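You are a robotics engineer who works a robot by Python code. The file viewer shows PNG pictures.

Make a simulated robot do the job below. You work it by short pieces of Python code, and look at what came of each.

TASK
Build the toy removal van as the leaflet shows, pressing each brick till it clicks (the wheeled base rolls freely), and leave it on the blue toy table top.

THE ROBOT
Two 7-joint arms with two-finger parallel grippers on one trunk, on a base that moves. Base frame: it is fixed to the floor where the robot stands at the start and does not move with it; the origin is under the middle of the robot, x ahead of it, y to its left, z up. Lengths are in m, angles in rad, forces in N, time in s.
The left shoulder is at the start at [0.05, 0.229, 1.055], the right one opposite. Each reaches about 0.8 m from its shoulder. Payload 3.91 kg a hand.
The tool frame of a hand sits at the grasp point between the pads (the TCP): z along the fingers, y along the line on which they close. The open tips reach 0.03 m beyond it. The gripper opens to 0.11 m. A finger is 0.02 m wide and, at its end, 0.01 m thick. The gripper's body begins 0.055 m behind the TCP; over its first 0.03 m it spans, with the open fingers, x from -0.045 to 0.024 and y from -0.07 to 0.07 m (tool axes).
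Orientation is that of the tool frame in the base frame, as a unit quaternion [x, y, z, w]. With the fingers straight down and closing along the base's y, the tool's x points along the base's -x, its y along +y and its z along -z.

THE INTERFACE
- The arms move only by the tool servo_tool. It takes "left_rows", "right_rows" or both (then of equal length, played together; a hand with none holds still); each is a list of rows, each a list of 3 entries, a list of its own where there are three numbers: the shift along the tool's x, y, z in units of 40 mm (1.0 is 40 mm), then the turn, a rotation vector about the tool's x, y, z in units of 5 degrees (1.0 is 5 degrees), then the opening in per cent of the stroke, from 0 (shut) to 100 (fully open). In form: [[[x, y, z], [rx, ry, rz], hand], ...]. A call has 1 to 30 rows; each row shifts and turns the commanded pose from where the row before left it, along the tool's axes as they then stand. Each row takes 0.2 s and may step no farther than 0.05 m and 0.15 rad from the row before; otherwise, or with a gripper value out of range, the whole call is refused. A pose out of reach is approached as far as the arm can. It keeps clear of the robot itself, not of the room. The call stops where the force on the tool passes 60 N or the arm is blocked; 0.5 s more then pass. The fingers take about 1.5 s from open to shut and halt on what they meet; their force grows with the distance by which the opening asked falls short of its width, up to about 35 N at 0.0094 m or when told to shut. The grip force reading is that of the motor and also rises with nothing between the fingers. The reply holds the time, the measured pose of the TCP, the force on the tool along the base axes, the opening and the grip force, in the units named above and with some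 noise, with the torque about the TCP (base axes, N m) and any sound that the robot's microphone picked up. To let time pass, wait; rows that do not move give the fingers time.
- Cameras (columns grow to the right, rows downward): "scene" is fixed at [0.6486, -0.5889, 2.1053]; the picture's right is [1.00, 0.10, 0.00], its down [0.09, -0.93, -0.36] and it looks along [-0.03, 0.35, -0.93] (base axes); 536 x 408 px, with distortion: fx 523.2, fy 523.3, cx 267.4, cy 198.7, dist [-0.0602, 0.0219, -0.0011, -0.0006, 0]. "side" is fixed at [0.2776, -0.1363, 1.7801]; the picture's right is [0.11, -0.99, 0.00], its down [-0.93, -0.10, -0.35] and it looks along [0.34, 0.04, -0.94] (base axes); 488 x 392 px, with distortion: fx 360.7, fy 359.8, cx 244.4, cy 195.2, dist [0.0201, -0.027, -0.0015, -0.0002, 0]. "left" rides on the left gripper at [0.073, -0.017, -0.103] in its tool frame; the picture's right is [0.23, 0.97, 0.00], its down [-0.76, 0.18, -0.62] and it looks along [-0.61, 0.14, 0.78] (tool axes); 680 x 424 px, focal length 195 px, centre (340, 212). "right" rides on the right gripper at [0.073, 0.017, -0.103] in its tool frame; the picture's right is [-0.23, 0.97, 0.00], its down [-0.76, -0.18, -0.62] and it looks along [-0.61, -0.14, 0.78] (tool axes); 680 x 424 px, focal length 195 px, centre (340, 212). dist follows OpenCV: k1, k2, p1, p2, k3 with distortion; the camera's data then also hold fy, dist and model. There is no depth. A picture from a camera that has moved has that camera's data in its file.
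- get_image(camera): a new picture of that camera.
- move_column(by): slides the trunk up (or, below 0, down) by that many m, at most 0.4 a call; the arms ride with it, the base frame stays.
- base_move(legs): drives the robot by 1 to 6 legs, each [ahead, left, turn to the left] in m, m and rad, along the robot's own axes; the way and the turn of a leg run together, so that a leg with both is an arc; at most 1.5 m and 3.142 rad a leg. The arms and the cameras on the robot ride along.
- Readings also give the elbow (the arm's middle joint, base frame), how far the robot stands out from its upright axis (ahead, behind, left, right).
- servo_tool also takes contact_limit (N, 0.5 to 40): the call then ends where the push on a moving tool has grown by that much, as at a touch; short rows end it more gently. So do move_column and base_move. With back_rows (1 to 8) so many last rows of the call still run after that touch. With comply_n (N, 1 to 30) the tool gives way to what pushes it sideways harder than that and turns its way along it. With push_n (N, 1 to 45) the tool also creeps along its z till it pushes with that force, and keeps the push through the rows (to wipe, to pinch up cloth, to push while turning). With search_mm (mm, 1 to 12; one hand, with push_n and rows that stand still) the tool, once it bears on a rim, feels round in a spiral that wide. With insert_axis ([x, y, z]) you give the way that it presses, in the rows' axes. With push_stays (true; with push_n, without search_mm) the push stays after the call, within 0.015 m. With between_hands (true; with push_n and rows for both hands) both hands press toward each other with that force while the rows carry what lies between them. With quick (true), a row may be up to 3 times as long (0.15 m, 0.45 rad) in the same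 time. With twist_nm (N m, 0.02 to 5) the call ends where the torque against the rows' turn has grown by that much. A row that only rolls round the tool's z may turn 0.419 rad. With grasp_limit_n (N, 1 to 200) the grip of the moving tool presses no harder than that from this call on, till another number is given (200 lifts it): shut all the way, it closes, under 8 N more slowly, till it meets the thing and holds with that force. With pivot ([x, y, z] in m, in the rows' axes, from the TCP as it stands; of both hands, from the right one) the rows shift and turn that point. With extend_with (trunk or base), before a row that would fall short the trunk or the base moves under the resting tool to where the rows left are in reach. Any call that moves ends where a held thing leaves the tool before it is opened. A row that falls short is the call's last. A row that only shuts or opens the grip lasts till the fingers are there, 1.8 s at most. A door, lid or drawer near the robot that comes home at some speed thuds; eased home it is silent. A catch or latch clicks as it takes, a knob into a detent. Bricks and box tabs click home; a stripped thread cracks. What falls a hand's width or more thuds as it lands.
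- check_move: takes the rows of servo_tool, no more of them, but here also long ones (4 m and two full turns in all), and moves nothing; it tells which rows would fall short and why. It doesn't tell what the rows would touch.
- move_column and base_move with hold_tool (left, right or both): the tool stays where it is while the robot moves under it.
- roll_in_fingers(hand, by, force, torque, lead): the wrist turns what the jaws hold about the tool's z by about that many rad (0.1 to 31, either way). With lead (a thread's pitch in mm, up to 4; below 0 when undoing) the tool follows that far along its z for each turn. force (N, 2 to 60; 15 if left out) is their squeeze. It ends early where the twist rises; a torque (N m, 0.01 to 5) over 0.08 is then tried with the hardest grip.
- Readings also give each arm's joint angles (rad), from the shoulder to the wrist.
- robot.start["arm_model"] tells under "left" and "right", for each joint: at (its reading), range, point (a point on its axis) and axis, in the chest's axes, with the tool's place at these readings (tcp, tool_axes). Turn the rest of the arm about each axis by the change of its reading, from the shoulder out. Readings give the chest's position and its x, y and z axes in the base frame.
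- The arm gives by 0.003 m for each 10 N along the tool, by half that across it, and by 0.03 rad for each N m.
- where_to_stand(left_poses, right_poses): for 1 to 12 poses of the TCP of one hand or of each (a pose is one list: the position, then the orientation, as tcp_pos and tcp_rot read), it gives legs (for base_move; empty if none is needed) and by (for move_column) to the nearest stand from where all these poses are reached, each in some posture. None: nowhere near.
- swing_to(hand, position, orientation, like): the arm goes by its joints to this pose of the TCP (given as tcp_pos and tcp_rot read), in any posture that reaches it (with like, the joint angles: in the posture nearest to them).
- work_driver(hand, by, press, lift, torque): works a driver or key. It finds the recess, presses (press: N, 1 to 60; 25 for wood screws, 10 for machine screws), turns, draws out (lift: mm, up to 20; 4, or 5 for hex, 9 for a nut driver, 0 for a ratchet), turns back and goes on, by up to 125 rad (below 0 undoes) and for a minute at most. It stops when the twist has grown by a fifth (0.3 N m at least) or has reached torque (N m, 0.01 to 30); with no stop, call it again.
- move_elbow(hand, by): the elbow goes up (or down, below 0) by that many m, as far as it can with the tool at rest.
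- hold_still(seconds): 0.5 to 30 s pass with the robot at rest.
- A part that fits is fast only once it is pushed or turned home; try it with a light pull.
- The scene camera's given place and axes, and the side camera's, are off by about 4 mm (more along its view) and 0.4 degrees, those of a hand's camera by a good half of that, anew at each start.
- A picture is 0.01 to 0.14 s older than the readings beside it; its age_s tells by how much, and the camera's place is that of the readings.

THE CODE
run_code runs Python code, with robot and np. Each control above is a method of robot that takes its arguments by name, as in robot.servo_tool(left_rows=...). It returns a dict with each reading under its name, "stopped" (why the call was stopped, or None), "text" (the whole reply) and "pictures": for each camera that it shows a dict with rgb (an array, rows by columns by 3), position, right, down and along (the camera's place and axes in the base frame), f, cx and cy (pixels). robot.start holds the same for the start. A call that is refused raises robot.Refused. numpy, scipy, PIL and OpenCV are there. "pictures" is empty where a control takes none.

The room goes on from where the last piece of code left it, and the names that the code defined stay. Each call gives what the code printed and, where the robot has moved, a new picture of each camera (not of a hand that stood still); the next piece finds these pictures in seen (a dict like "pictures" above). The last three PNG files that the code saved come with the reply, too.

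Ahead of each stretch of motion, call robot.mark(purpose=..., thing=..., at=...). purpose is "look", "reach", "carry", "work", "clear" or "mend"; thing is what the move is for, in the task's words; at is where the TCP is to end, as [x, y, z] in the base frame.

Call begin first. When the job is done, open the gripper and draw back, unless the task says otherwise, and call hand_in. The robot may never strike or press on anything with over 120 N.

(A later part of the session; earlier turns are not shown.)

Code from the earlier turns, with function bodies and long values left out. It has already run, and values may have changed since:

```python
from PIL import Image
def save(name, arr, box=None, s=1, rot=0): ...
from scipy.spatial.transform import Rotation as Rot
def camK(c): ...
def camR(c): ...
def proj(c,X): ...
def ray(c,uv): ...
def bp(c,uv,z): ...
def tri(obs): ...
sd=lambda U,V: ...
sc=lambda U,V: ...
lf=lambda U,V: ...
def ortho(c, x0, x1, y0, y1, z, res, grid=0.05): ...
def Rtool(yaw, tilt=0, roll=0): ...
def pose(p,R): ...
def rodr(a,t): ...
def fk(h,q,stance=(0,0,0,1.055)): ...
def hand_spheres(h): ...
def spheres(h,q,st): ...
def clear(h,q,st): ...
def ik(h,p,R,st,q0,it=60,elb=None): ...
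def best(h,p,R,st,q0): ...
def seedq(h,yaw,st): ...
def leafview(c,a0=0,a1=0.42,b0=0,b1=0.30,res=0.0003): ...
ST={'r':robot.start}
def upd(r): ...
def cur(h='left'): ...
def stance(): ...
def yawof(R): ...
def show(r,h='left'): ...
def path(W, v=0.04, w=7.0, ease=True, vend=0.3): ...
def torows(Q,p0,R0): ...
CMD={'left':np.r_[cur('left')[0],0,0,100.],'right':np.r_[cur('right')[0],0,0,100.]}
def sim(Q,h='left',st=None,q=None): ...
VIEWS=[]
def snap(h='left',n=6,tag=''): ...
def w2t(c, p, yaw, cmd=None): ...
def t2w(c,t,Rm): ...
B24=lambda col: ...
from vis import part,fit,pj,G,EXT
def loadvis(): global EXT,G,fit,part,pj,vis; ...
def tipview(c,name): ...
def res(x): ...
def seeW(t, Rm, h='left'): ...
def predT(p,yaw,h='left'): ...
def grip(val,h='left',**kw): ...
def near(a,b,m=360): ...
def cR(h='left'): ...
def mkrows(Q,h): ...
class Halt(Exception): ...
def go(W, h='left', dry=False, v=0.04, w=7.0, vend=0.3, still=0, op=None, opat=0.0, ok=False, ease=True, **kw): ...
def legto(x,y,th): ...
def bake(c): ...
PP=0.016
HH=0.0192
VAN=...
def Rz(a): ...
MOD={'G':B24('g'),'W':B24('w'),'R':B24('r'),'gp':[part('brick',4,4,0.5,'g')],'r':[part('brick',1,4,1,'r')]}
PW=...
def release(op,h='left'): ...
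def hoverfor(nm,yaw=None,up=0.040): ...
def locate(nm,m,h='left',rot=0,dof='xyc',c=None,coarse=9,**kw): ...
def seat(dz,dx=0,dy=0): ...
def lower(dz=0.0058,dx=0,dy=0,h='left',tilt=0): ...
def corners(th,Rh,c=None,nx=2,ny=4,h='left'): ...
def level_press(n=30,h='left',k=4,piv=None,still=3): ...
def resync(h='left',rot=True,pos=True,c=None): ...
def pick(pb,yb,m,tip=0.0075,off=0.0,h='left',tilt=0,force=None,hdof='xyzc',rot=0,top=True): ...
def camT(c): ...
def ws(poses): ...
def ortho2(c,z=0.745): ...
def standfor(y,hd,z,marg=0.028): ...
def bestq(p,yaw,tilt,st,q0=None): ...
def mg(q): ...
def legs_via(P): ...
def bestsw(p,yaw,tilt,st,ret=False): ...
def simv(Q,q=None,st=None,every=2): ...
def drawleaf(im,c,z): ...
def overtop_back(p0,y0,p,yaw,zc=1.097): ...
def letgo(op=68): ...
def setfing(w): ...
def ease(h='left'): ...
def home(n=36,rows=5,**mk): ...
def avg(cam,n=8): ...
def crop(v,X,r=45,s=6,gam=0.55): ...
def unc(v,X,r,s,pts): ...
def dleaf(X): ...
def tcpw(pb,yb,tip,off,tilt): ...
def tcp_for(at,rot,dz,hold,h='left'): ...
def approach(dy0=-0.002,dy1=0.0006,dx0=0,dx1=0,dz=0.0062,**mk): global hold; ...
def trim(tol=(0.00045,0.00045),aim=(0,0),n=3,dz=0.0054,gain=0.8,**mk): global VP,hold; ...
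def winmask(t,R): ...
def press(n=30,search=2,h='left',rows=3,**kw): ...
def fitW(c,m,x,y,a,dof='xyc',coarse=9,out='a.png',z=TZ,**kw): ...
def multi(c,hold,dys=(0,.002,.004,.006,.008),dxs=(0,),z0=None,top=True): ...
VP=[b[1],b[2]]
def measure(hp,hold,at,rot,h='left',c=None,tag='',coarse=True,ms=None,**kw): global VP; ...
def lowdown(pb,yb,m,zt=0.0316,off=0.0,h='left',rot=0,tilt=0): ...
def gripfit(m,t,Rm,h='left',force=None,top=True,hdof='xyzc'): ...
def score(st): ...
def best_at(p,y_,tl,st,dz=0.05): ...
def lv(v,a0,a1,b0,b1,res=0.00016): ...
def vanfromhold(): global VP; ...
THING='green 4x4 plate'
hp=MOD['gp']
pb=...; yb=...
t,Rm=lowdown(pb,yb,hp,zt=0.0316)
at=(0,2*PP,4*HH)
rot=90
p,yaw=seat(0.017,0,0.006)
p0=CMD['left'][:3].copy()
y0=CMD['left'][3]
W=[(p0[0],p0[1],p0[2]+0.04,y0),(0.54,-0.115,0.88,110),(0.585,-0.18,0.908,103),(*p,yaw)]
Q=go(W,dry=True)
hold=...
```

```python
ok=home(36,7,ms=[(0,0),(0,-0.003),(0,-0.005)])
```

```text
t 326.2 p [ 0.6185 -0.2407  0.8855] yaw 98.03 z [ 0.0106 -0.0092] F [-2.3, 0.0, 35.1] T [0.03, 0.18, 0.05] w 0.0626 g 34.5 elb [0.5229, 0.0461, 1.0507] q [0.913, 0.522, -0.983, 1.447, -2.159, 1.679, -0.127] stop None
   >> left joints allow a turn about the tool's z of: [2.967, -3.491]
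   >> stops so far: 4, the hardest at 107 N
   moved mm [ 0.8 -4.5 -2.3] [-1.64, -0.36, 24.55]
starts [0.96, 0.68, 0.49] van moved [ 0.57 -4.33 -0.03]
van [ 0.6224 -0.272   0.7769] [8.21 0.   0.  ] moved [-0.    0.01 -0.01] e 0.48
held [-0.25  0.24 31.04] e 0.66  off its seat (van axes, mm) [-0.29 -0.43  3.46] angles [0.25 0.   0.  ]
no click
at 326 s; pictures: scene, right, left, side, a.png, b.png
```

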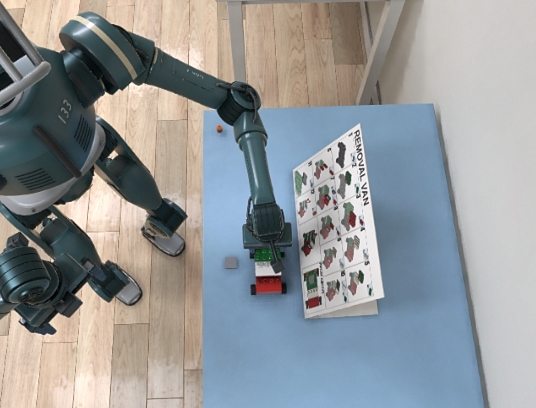

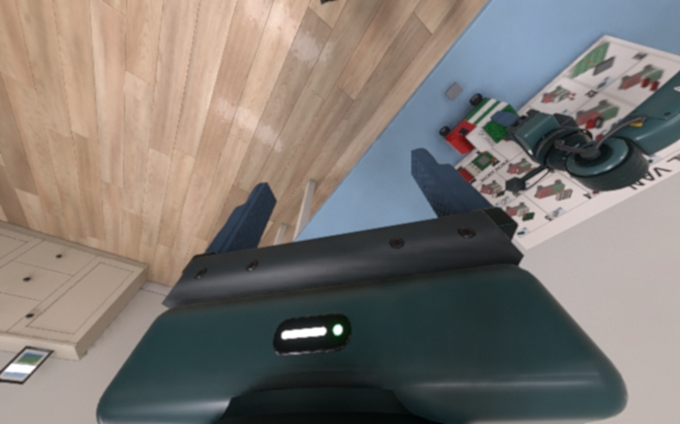

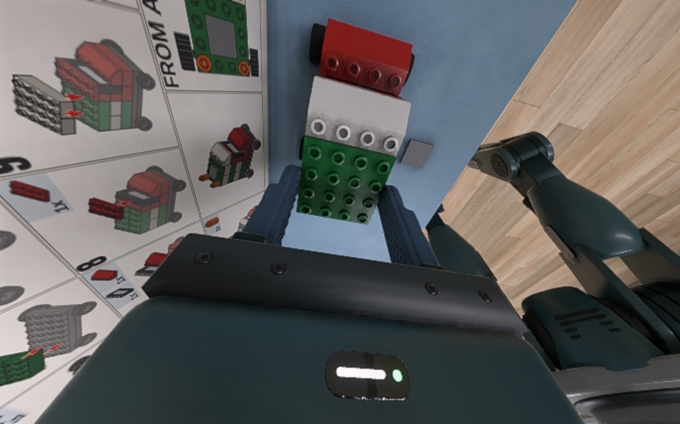

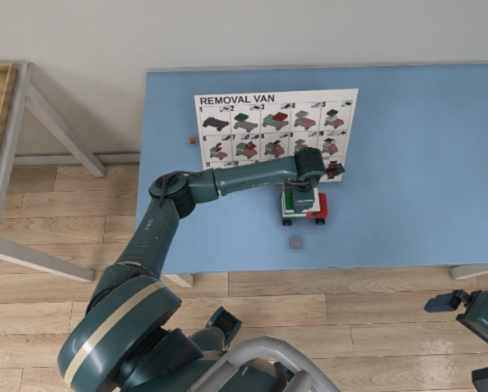

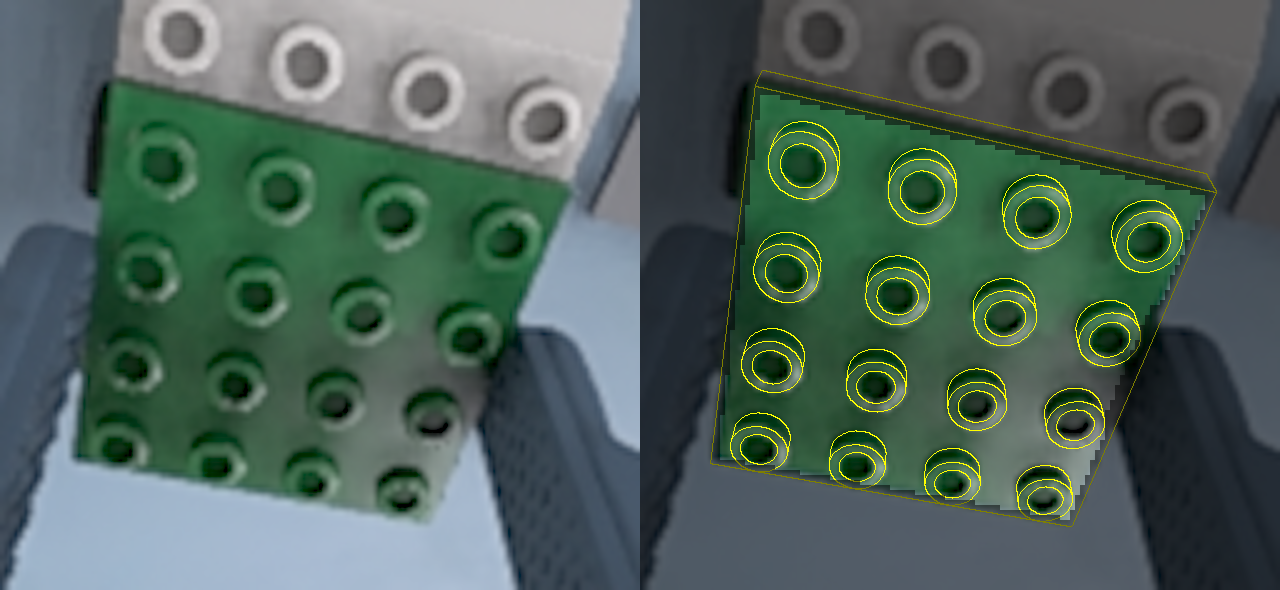

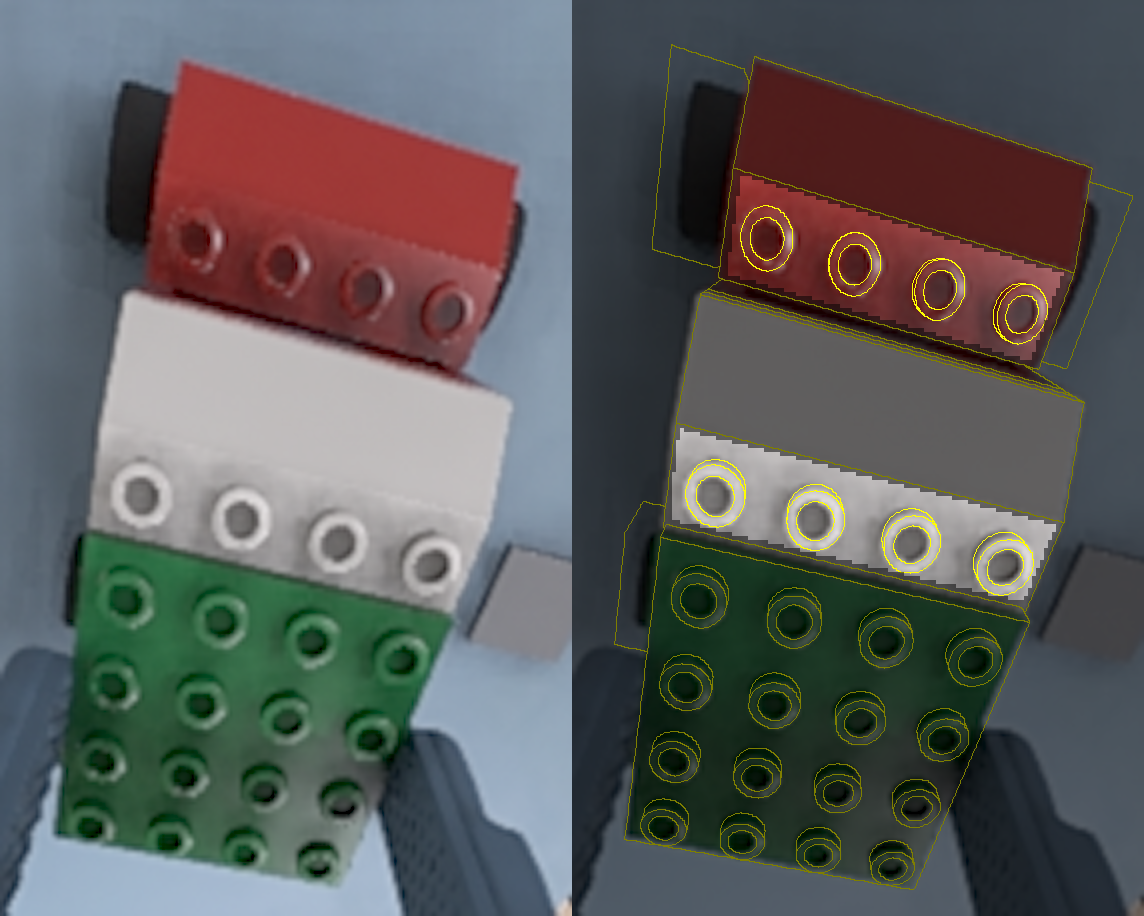

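```python
robot.mark(purpose='work',thing=THING,at=list(cur()[0]-[0,0,0.004]))
r=press(45,0,rows=5); print('click' in r['text'])
hold=measure(hp,hold,at,rot,tag=THING+' pressed',ms=[(0,0),(0,-0.002)])
```

```text
t 327.4 p [ 0.6178 -0.2409  0.8845] yaw 97.87 z [ 0.0092 -0.0107] F [-2.9, -1.5, 43.8] T [0.06, 0.18, 0.06] w 0.0626 g 34.2 elb [0.5228, 0.0435, 1.0464] q [0.909, 0.517, -0.984, 1.436, -2.162, 1.669, -0.131] stop None
   >> left joints allow a turn about the tool's z of: [2.967, -3.491]
   >> stops so far: 4, the hardest at 107 N
   moved mm [-0.7 -0.2 -1. ] [-2.54, -0.31, 40.75]
False
starts [0.5, 0.82] van moved [-0.75 -0.1   1.1 ]
van [ 0.6217 -0.2721  0.7782] [8.12 0.   0.  ] moved [ 0.02 -0.03  0.18] e 0.49
held [-0.25  0.26 31.  ] e 0.65  off its seat (van axes, mm) [-0.33 -0.5   1.22] angles [0.37 0.   0.  ]
at 327 s; pictures: scene, side, a.png, b.png
```

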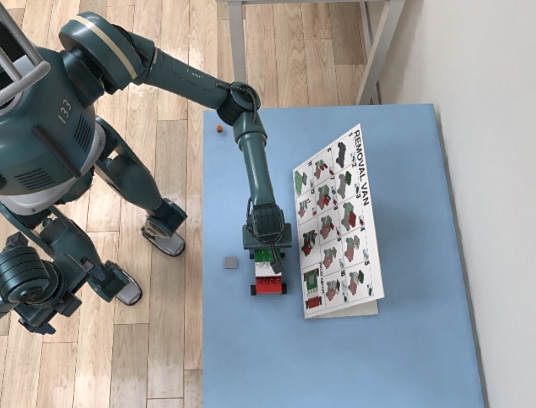

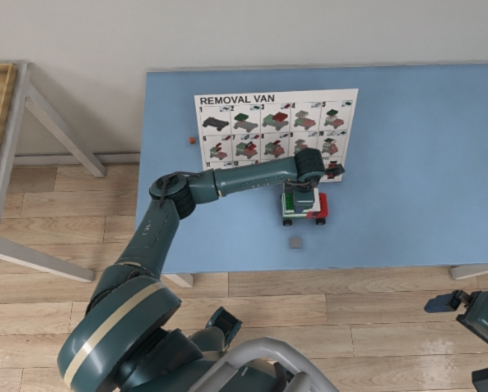

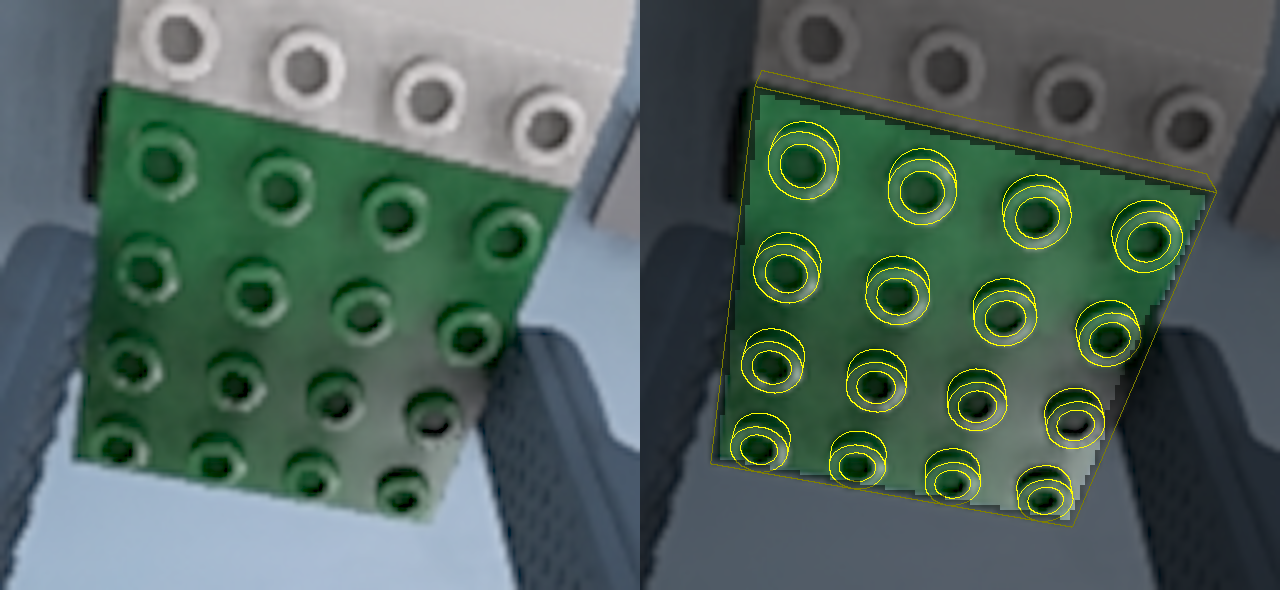

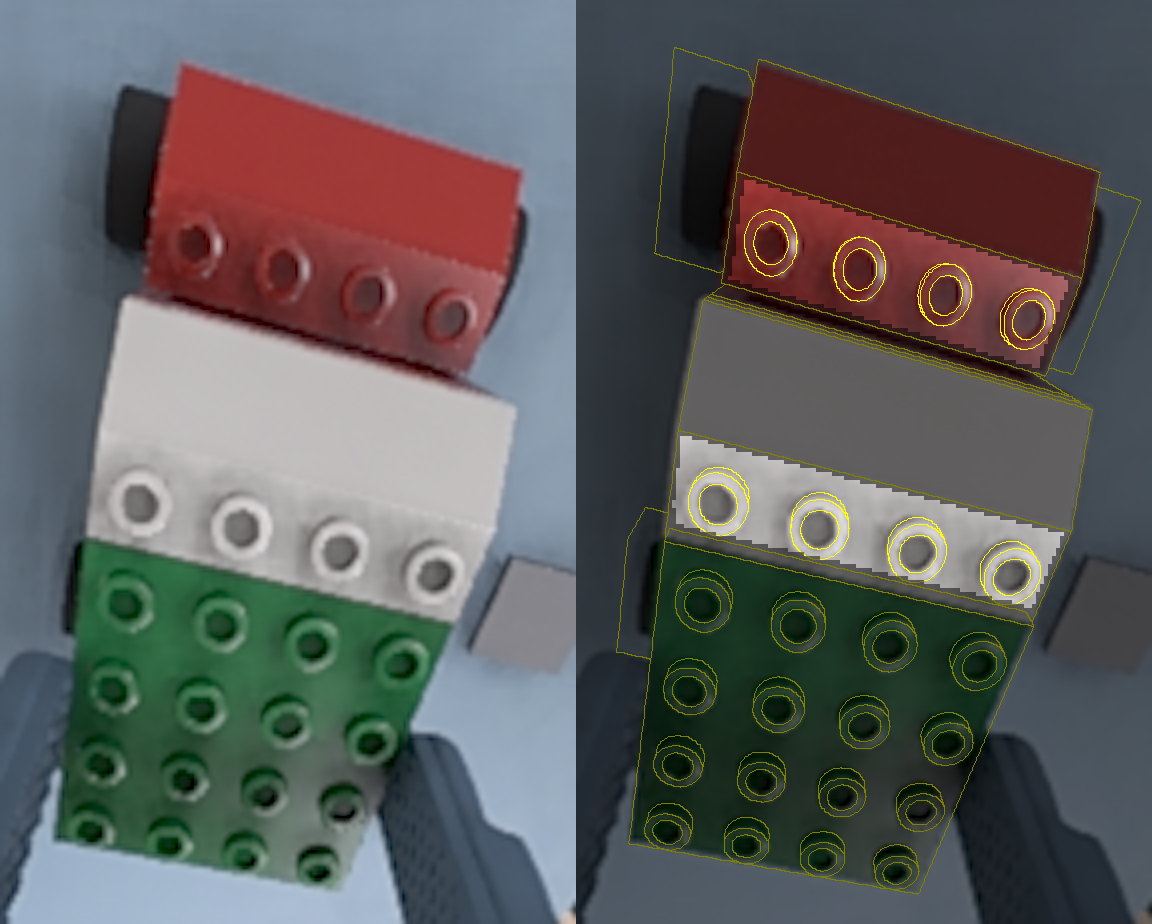

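```python
r=press(45,0,rows=6); print('click' in r['text'])
hold=measure(hp,hold,at,rot,tag=THING+' pressed',ms=[(0,0),(0,-0.002)])
```

```text
t 328.8 p [ 0.6178 -0.2408  0.8845] yaw 97.87 z [ 0.0094 -0.0135] F [-2.2, -1.3, 43.6] T [0.09, 0.19, 0.06] w 0.0626 g 34.9 elb [0.5228, 0.0435, 1.0464] q [0.909, 0.518, -0.984, 1.438, -2.162, 1.669, -0.131] stop None
   >> left joints allow a turn about the tool's z of: [2.967, -3.491]
   >> stops so far: 4, the hardest at 107 N
   moved mm [0.  0.1 0. ] [-2.49, -0.83, 44.79]
False
starts [0.49, 0.53] van moved [ 0.01  0.08 -0.  ]
van [ 0.6217 -0.2721  0.7782] [8.13 0.   0.  ] moved [0.   0.01 0.01] e 0.49
held [-0.24  0.25 30.99] e 0.66  off its seat (van axes, mm) [-0.33 -0.48  1.22] angles [0.36 0.   0.  ]
at 329 s; pictures: scene, side, a.png, b.png
```

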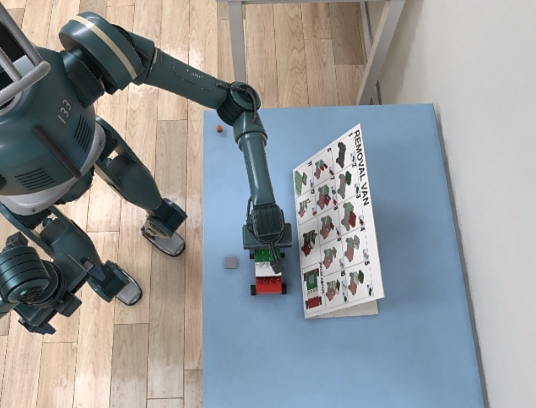

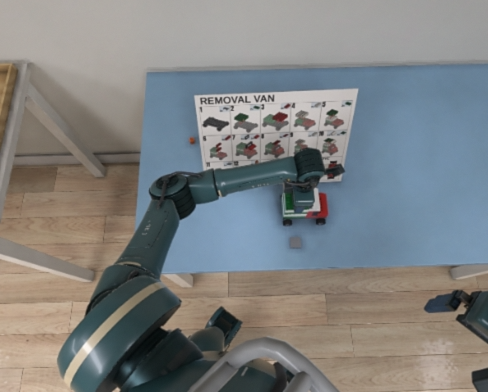

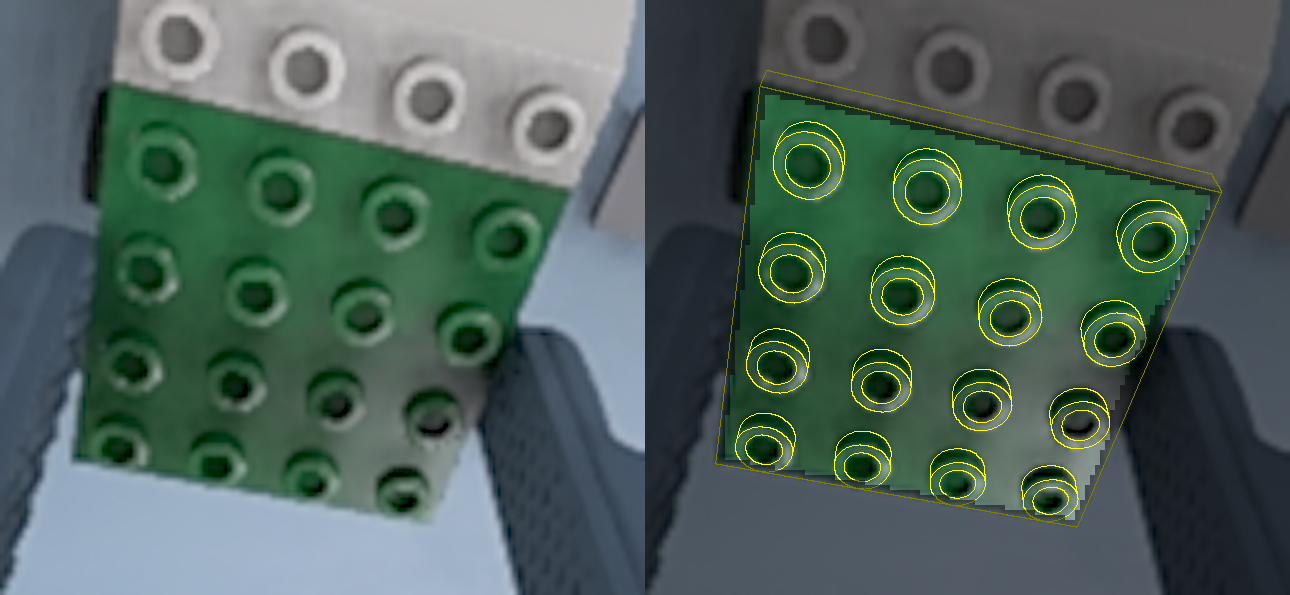

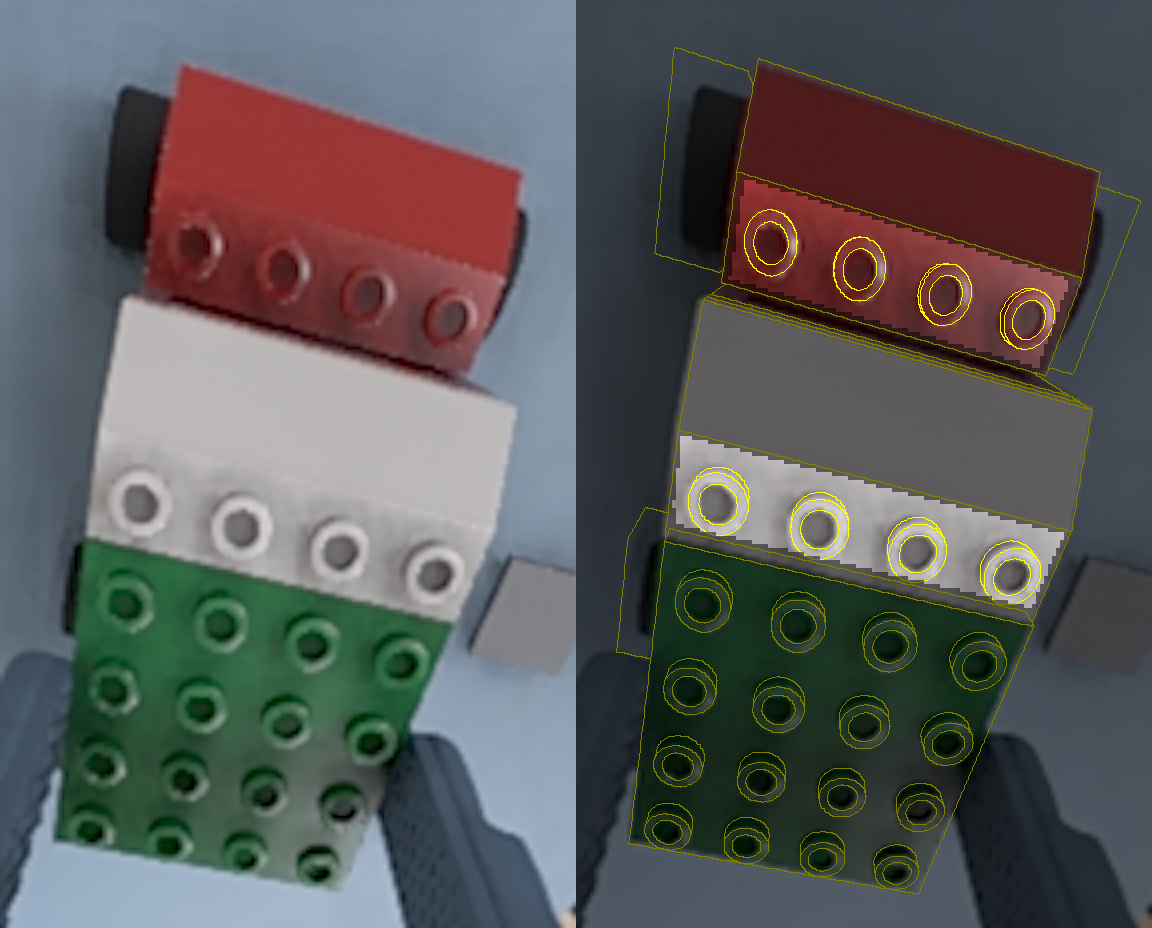

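```python
c=snap('left',n=12,tag='gp check'); pt,Rt=camT(c)
print('tool z',Rt.apply([0,0,1]))
th,Rh,e1=fit(c,hp,*hold,'xyzabc',out='a.png',coarse=False,top=True)
print('plate in world',np.round((Rt*Rot.from_matrix(Rh)).as_euler('ZYX',degrees=True),2),e1)
tv,Rv=predT(VP[0],VP[1]); Rv=(Rt.inv()*Rz(VP[1]+near(yawof(Rt),98)-CMD['left'][3])).as_matrix()
for dof in ('xyzc','xyzabc'):
    t_,R_,e2=fit(c,VAN,tv,Rv,dof,front=[(hp,th,Rh)],out='b.png',coarse=3,top=True)
    print(dof,np.round((R_.T@(th-t_)-np.array(at))*1000,2), np.round(Rot.from_matrix(R_.T@Rh).as_euler('ZYX',degrees=True),2),'van in world',np.round((Rt*Rot.from_matrix(R_)).as_euler('ZYX',degrees=True),2),e2)
cr=avg('right',12); X=VP[0]+Rz(VP[1]).apply([0,0.03,0.06])
Image.fromarray(crop(cr,X,40,14,0.8)).save('c.png')
```

```text
tool z [ 0.00942822 -0.01628938 -0.99982287]
plate in world [97.89  0.6  -0.48] 0.6511972546577454
xyzc [-0.22 -0.33 -0.07] [90.1   0.6  -0.48] van in world [7.79 0.   0.  ] 0.48751404881477356
xyzabc [-0.03 -0.36  0.28] [89.91  0.42 -0.89] van in world [ 7.98  0.41 -0.18] 0.47888195514678955
at 329 s; pictures: a.png, b.png, c.png
```

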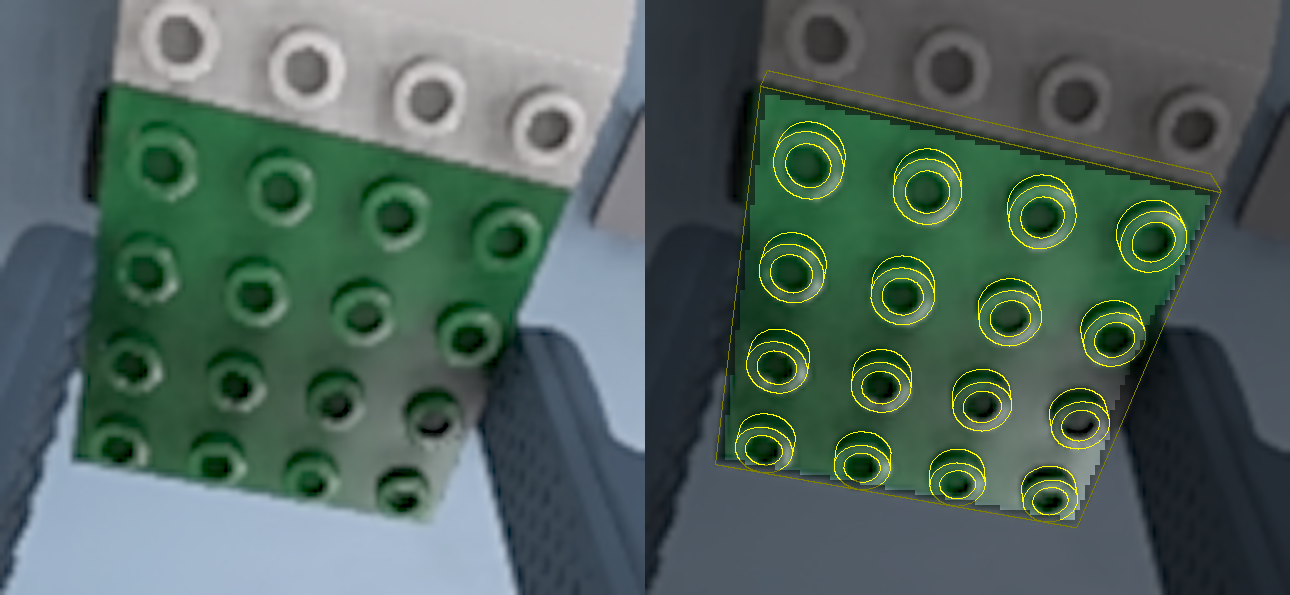

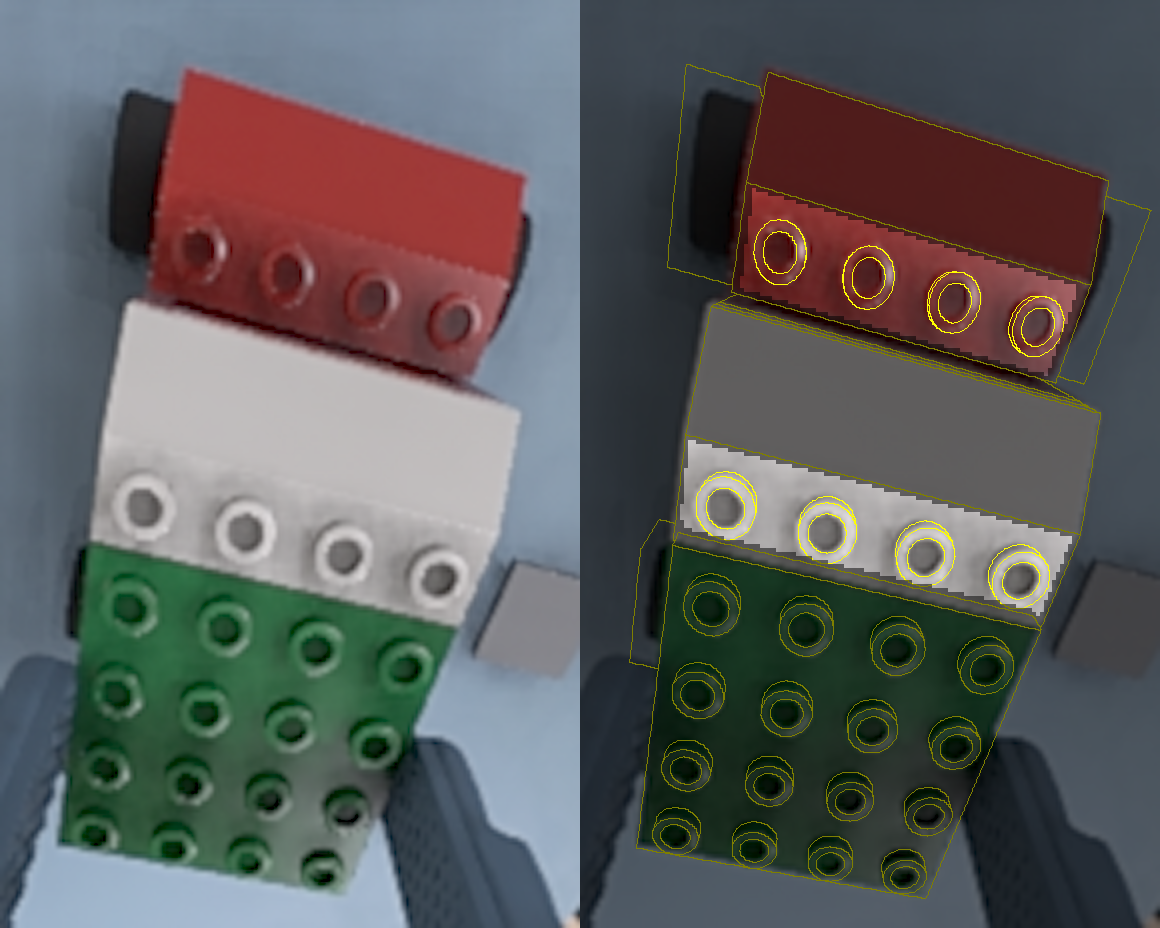

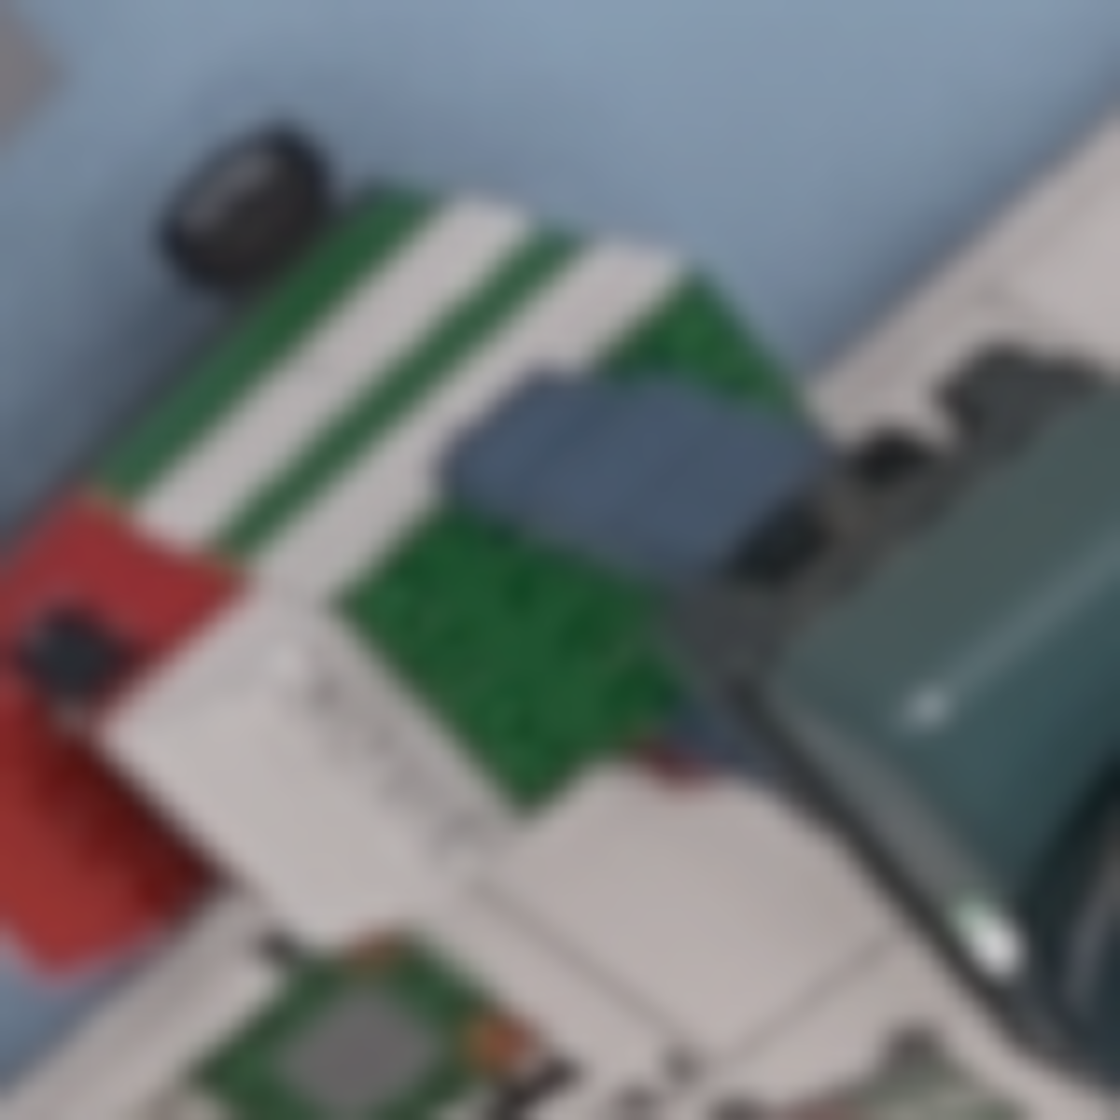

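```python
robot.mark(purpose='work',thing=THING,at=list(cur()[0]))
r=level_press(45,k=4,still=4); print('click' in r['text'])
def exact(tag='check'):
    c=snap('left',n=10,tag=tag); pt,Rt=camT(c)
    th,Rh,e1=fit(c,hp,*hold,'xyzabc',out='a.png',coarse=False,top=True)
    print('tool z',np.round(Rt.apply([0,0,1]),4),'held',np.round(th*1000,2),'in world',np.round((Rt*Rot.from_matrix(Rh)).as_euler('ZYX',degrees=True),2),'e %.2f'%e1)
    Rv=(Rt.inv()*Rz((Rt*Rot.from_matrix(Rh)).as_euler('ZYX',degrees=True)[0]-rot)).as_matrix(); tv=th-Rv@np.array(at)
    for dof in ('xyzc','xyzabc'):
        t_,R_,e2=fit(c,VAN,tv,Rv,dof,front=[(hp,th,Rh)],out='b.png',coarse=False,top=True)
        print(dof,np.round((R_.T@(th-t_)-np.array(at))*1000,2), np.round(Rot.from_matrix(R_.T@Rh).as_euler('ZYX',degrees=True),2),'van in world',np.round((Rt*Rot.from_matrix(R_)).as_euler('ZYX',degrees=True),2),'e %.2f'%e2)
exact()
```

```text
t 330.7 p [ 0.6181 -0.2408  0.8841] yaw 98.03 z [ 0.0019 -0.007 ] F [-3.5, 0.0, 45.7] T [0.01, 0.17, 0.12] w 0.0626 g 34.3 elb [0.5227, 0.0409, 1.0487] q [0.915, 0.513, -0.986, 1.426, -2.157, 1.674, -0.136] stop None
   >> left joints allow a turn about the tool's z of: [2.967, -3.491]
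   >> heard: click
   >> stops so far: 4, the hardest at 107 N
   moved mm [ 0.3  0.  -0.4] [-3.42, -0.51, 44.95]
True
tool z [ 0.0014 -0.0079 -1.    ] held [-0.41  0.27 31.13] in world [ 9.797e+01  1.900e-01 -9.000e-02] e 0.65
xyzc [-0.29 -0.25 -0.32] [ 9.02e+01  1.90e-01 -9.00e-02] van in world [7.77 0.   0.  ] e 0.48
xyzabc [-0.03 -0.32  0.32] [89.96 -0.16 -0.51] van in world [ 8.01  0.42 -0.35] e 0.46
at 331 s; pictures: scene, side, a.png, b.png
```

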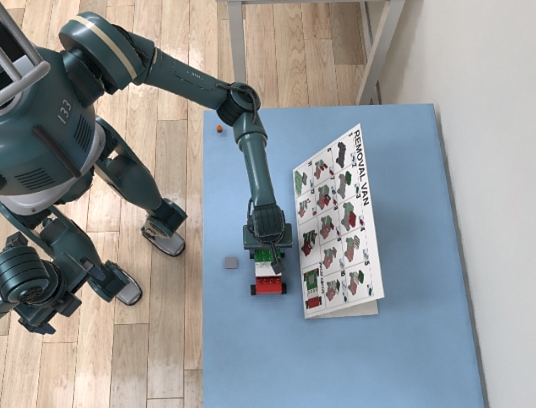

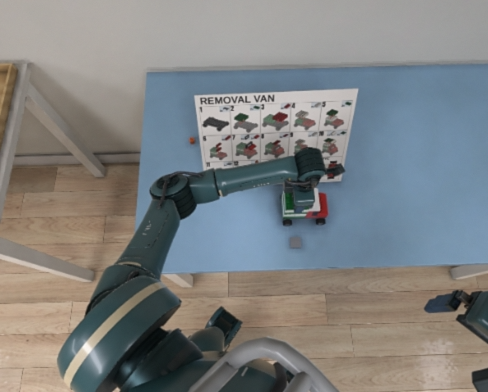

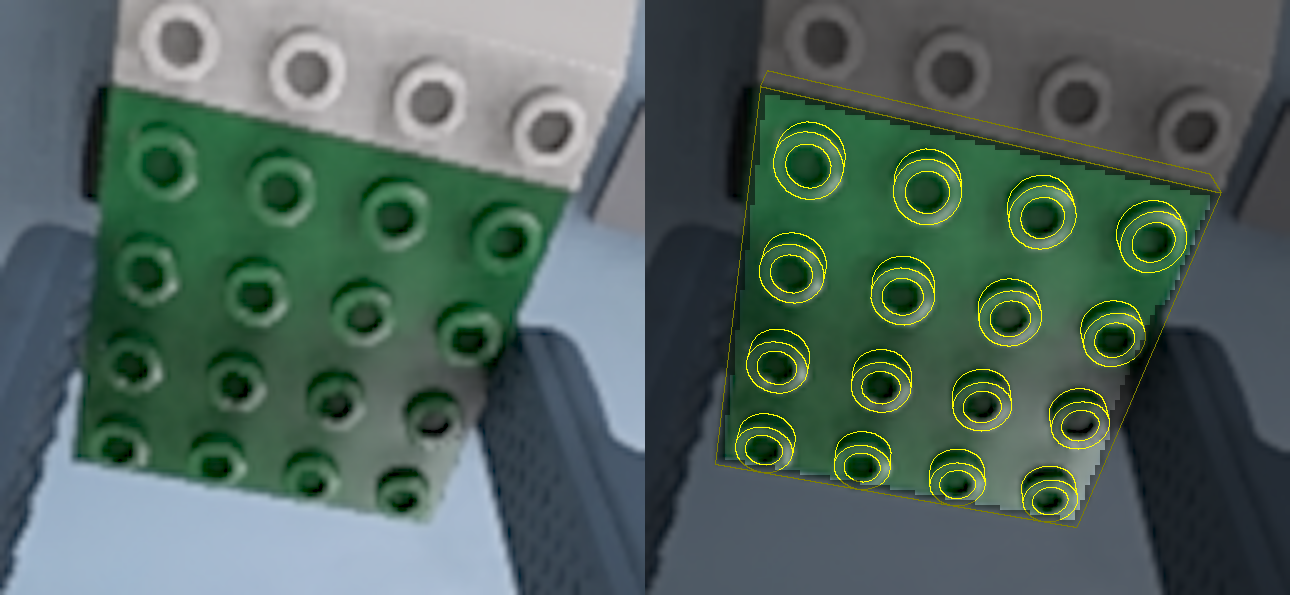

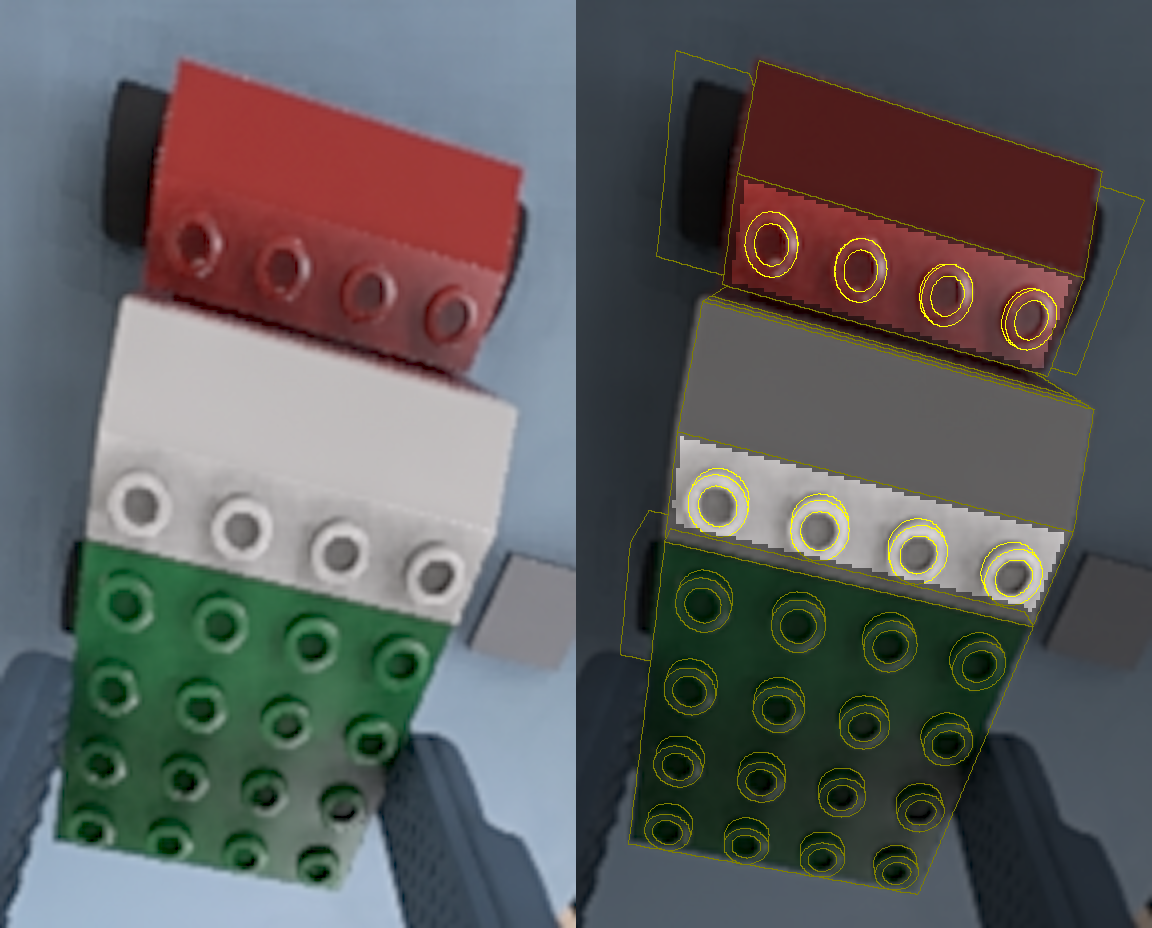

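```python
letgo(68); resync(); vanfromhold()
THING='grey 2x2 tile'; MOD['t']=[part('tile',2,2,1/3,'gy')]; hp=MOD['t']
x=fitW([v for v in VIEWS if v['tag']=='green 4x4 plate hover'][-1],hp,0.522,-0.258,6,coarse=8,out='a.png'); print(x)
x=fitW(VIEWS[72],hp,x[0][0],x[0][1],x[1],coarse=8,out='b.png'); print(x)
PW['t']=(x[0][0],x[0][1],x[1])
p,yaw=hoverfor('t',up=0.030); p0=CMD['left'][:3].copy(); y0=CMD['left'][3]
W=[(p0[0]-0.003,p0[1],p0[2]+0.03,y0-3),(0.555,-0.247,0.915,52),(p[0]-0.003,p[1],0.875,yaw+8),(*p,yaw)]
Q=go(W+[(p[0],p[1],0.773,yaw)],dry=True,w=8.3); _=simv(Q,every=1)
```

```text
t 331.6 p [ 0.6169 -0.2364  0.8828] yaw 97.87 z [-0.0049  0.0096] F [-0.7, 0.0, 4.7] T [-0.05, -0.09, -0.03] w 0.0626 g 34.1 elb [0.5225, 0.0454, 1.0515] q [0.918, 0.522, -0.993, 1.443, -2.149, 1.695, -0.124] stop None
   >> left joints allow a turn about the tool's z of: [2.967, -3.491]
   >> stops so far: 4, the hardest at 107 N
   moved mm [-1.2  4.4 -1.3] [-1.8, -0.22, 20.21]
t 332.9 p [ 0.6169 -0.2365  0.8832] yaw 98.03 z [-0.0049  0.0096] F [0.7, -0.3, 1.0] T [-0.02, 0.01, -0.02] w 0.0744 g 0.1 elb [0.5225, 0.0454, 1.0515] q [0.918, 0.522, -0.995, 1.445, -2.15, 1.695, -0.122] stop None
   >> left joints allow a turn about the tool's z of: [2.967, -3.491]
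   >> stops so far: 4, the hardest at 107 N
van [ 0.6211 -0.2677  0.7754] 8.29
(array([ 0.52186121, -0.2597362 ,  0.743     ]), np.float64(7.681976788154536), 0.541490912437439)
(array([ 0.52213952, -0.25877058,  0.743     ]), np.float64(7.379950669342496), 0.8107465505599976)
15 rows; model (np.float64(0.086), 0, np.float64(0.0), array([ 0.85,  0.47, -1.34,  1.47, -2.19,  1.4 , -1.44]))
every row is in reach
0 [ 0.617 -0.236  0.883 98.028] q [ 0.91  0.53 -0.99  1.46 -2.15  1.68 -0.12] elb [0.524 0.048 1.05 ] cl 0.086 e 0.0000
1 [ 0.616 -0.236  0.903 96.64 ] q [ 0.94  0.54 -0.98  1.49 -2.13  1.73 -0.13] elb [0.527 0.049 1.057] cl 0.097 e 0.0000
2 [ 0.608 -0.237  0.914 90.473] q [ 0.95  0.55 -0.99  1.53 -2.11  1.75 -0.2 ] elb [0.53  0.05  1.061] cl 0.109 e 0.0000
3 [ 0.597 -0.239  0.914 82.508] q [ 0.95  0.55 -1.01  1.57 -2.09  1.75 -0.3 ] elb [0.53  0.052 1.062] cl 0.120 e 0.0000
4 [ 0.585 -0.241  0.915 74.544] q [ 0.96  0.56 -1.03  1.6  -2.08  1.75 -0.4 ] elb [0.53  0.052 1.062] cl 0.132 e 0.0000
5 [ 0.574 -0.243  0.915 66.579] q [ 0.96  0.56 -1.05  1.63 -2.07  1.74 -0.5 ] elb [0.531 0.052 1.063] cl 0.145 e 0.0000
6 [ 0.563 -0.245  0.915 58.614] q [ 0.97  0.56 -1.08  1.66 -2.07  1.74 -0.6 ] elb [0.531 0.051 1.064] cl 0.158 e 0.0000
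7 [ 0.553 -0.247  0.915 50.65 ] q [ 0.97  0.55 -1.1   1.69 -2.06  1.74 -0.7 ] elb [0.532 0.05  1.065] cl 0.170 e 0.0000
8 [ 0.544 -0.25   0.912 42.685] q [ 0.98  0.55 -1.13  1.71 -2.05  1.73 -0.81] elb [0.532 0.048 1.065] cl 0.181 e 0.0000
9 [ 0.535 -0.253  0.906 34.721] q [ 0.98  0.54 -1.16  1.72 -2.06  1.71 -0.92] elb [0.531 0.046 1.064] cl 0.192 e 0.0000
10 [ 0.526 -0.256  0.897 26.756] q [ 0.98  0.53 -1.19  1.72 -2.06  1.69 -1.03] elb [0.53  0.044 1.062] cl 0.200 e 0.0000
11 [ 0.52  -0.258  0.884 18.791] q [ 0.97  0.53 -1.22  1.71 -2.08  1.65 -1.16] elb [0.528 0.042 1.059] cl 0.203 e 0.0000
12 [ 0.52  -0.259  0.854 11.449] q [ 0.94  0.52 -1.27  1.66 -2.11  1.58 -1.3 ] elb [0.524 0.042 1.052] cl 0.194 e 0.0000
13 [ 0.522 -0.259  0.817  7.872] q [ 0.9   0.5  -1.31  1.58 -2.15  1.5  -1.39] elb [0.517 0.04  1.041] cl 0.181 e 0.0000
14 [ 0.522 -0.259  0.79   7.38 ] q [ 0.87  0.48 -1.33  1.52 -2.18  1.43 -1.42] elb [0.511 0.037 1.032] cl 0.171 e 0.0000
15 [ 0.522 -0.259  0.773  7.38 ] q [ 0.85  0.47 -1.34  1.47 -2.19  1.4  -1.44] elb [0.507 0.035 1.026] cl 0.163 e 0.0000
at 333 s; pictures: scene, right, left, side, a.png, b.png
```

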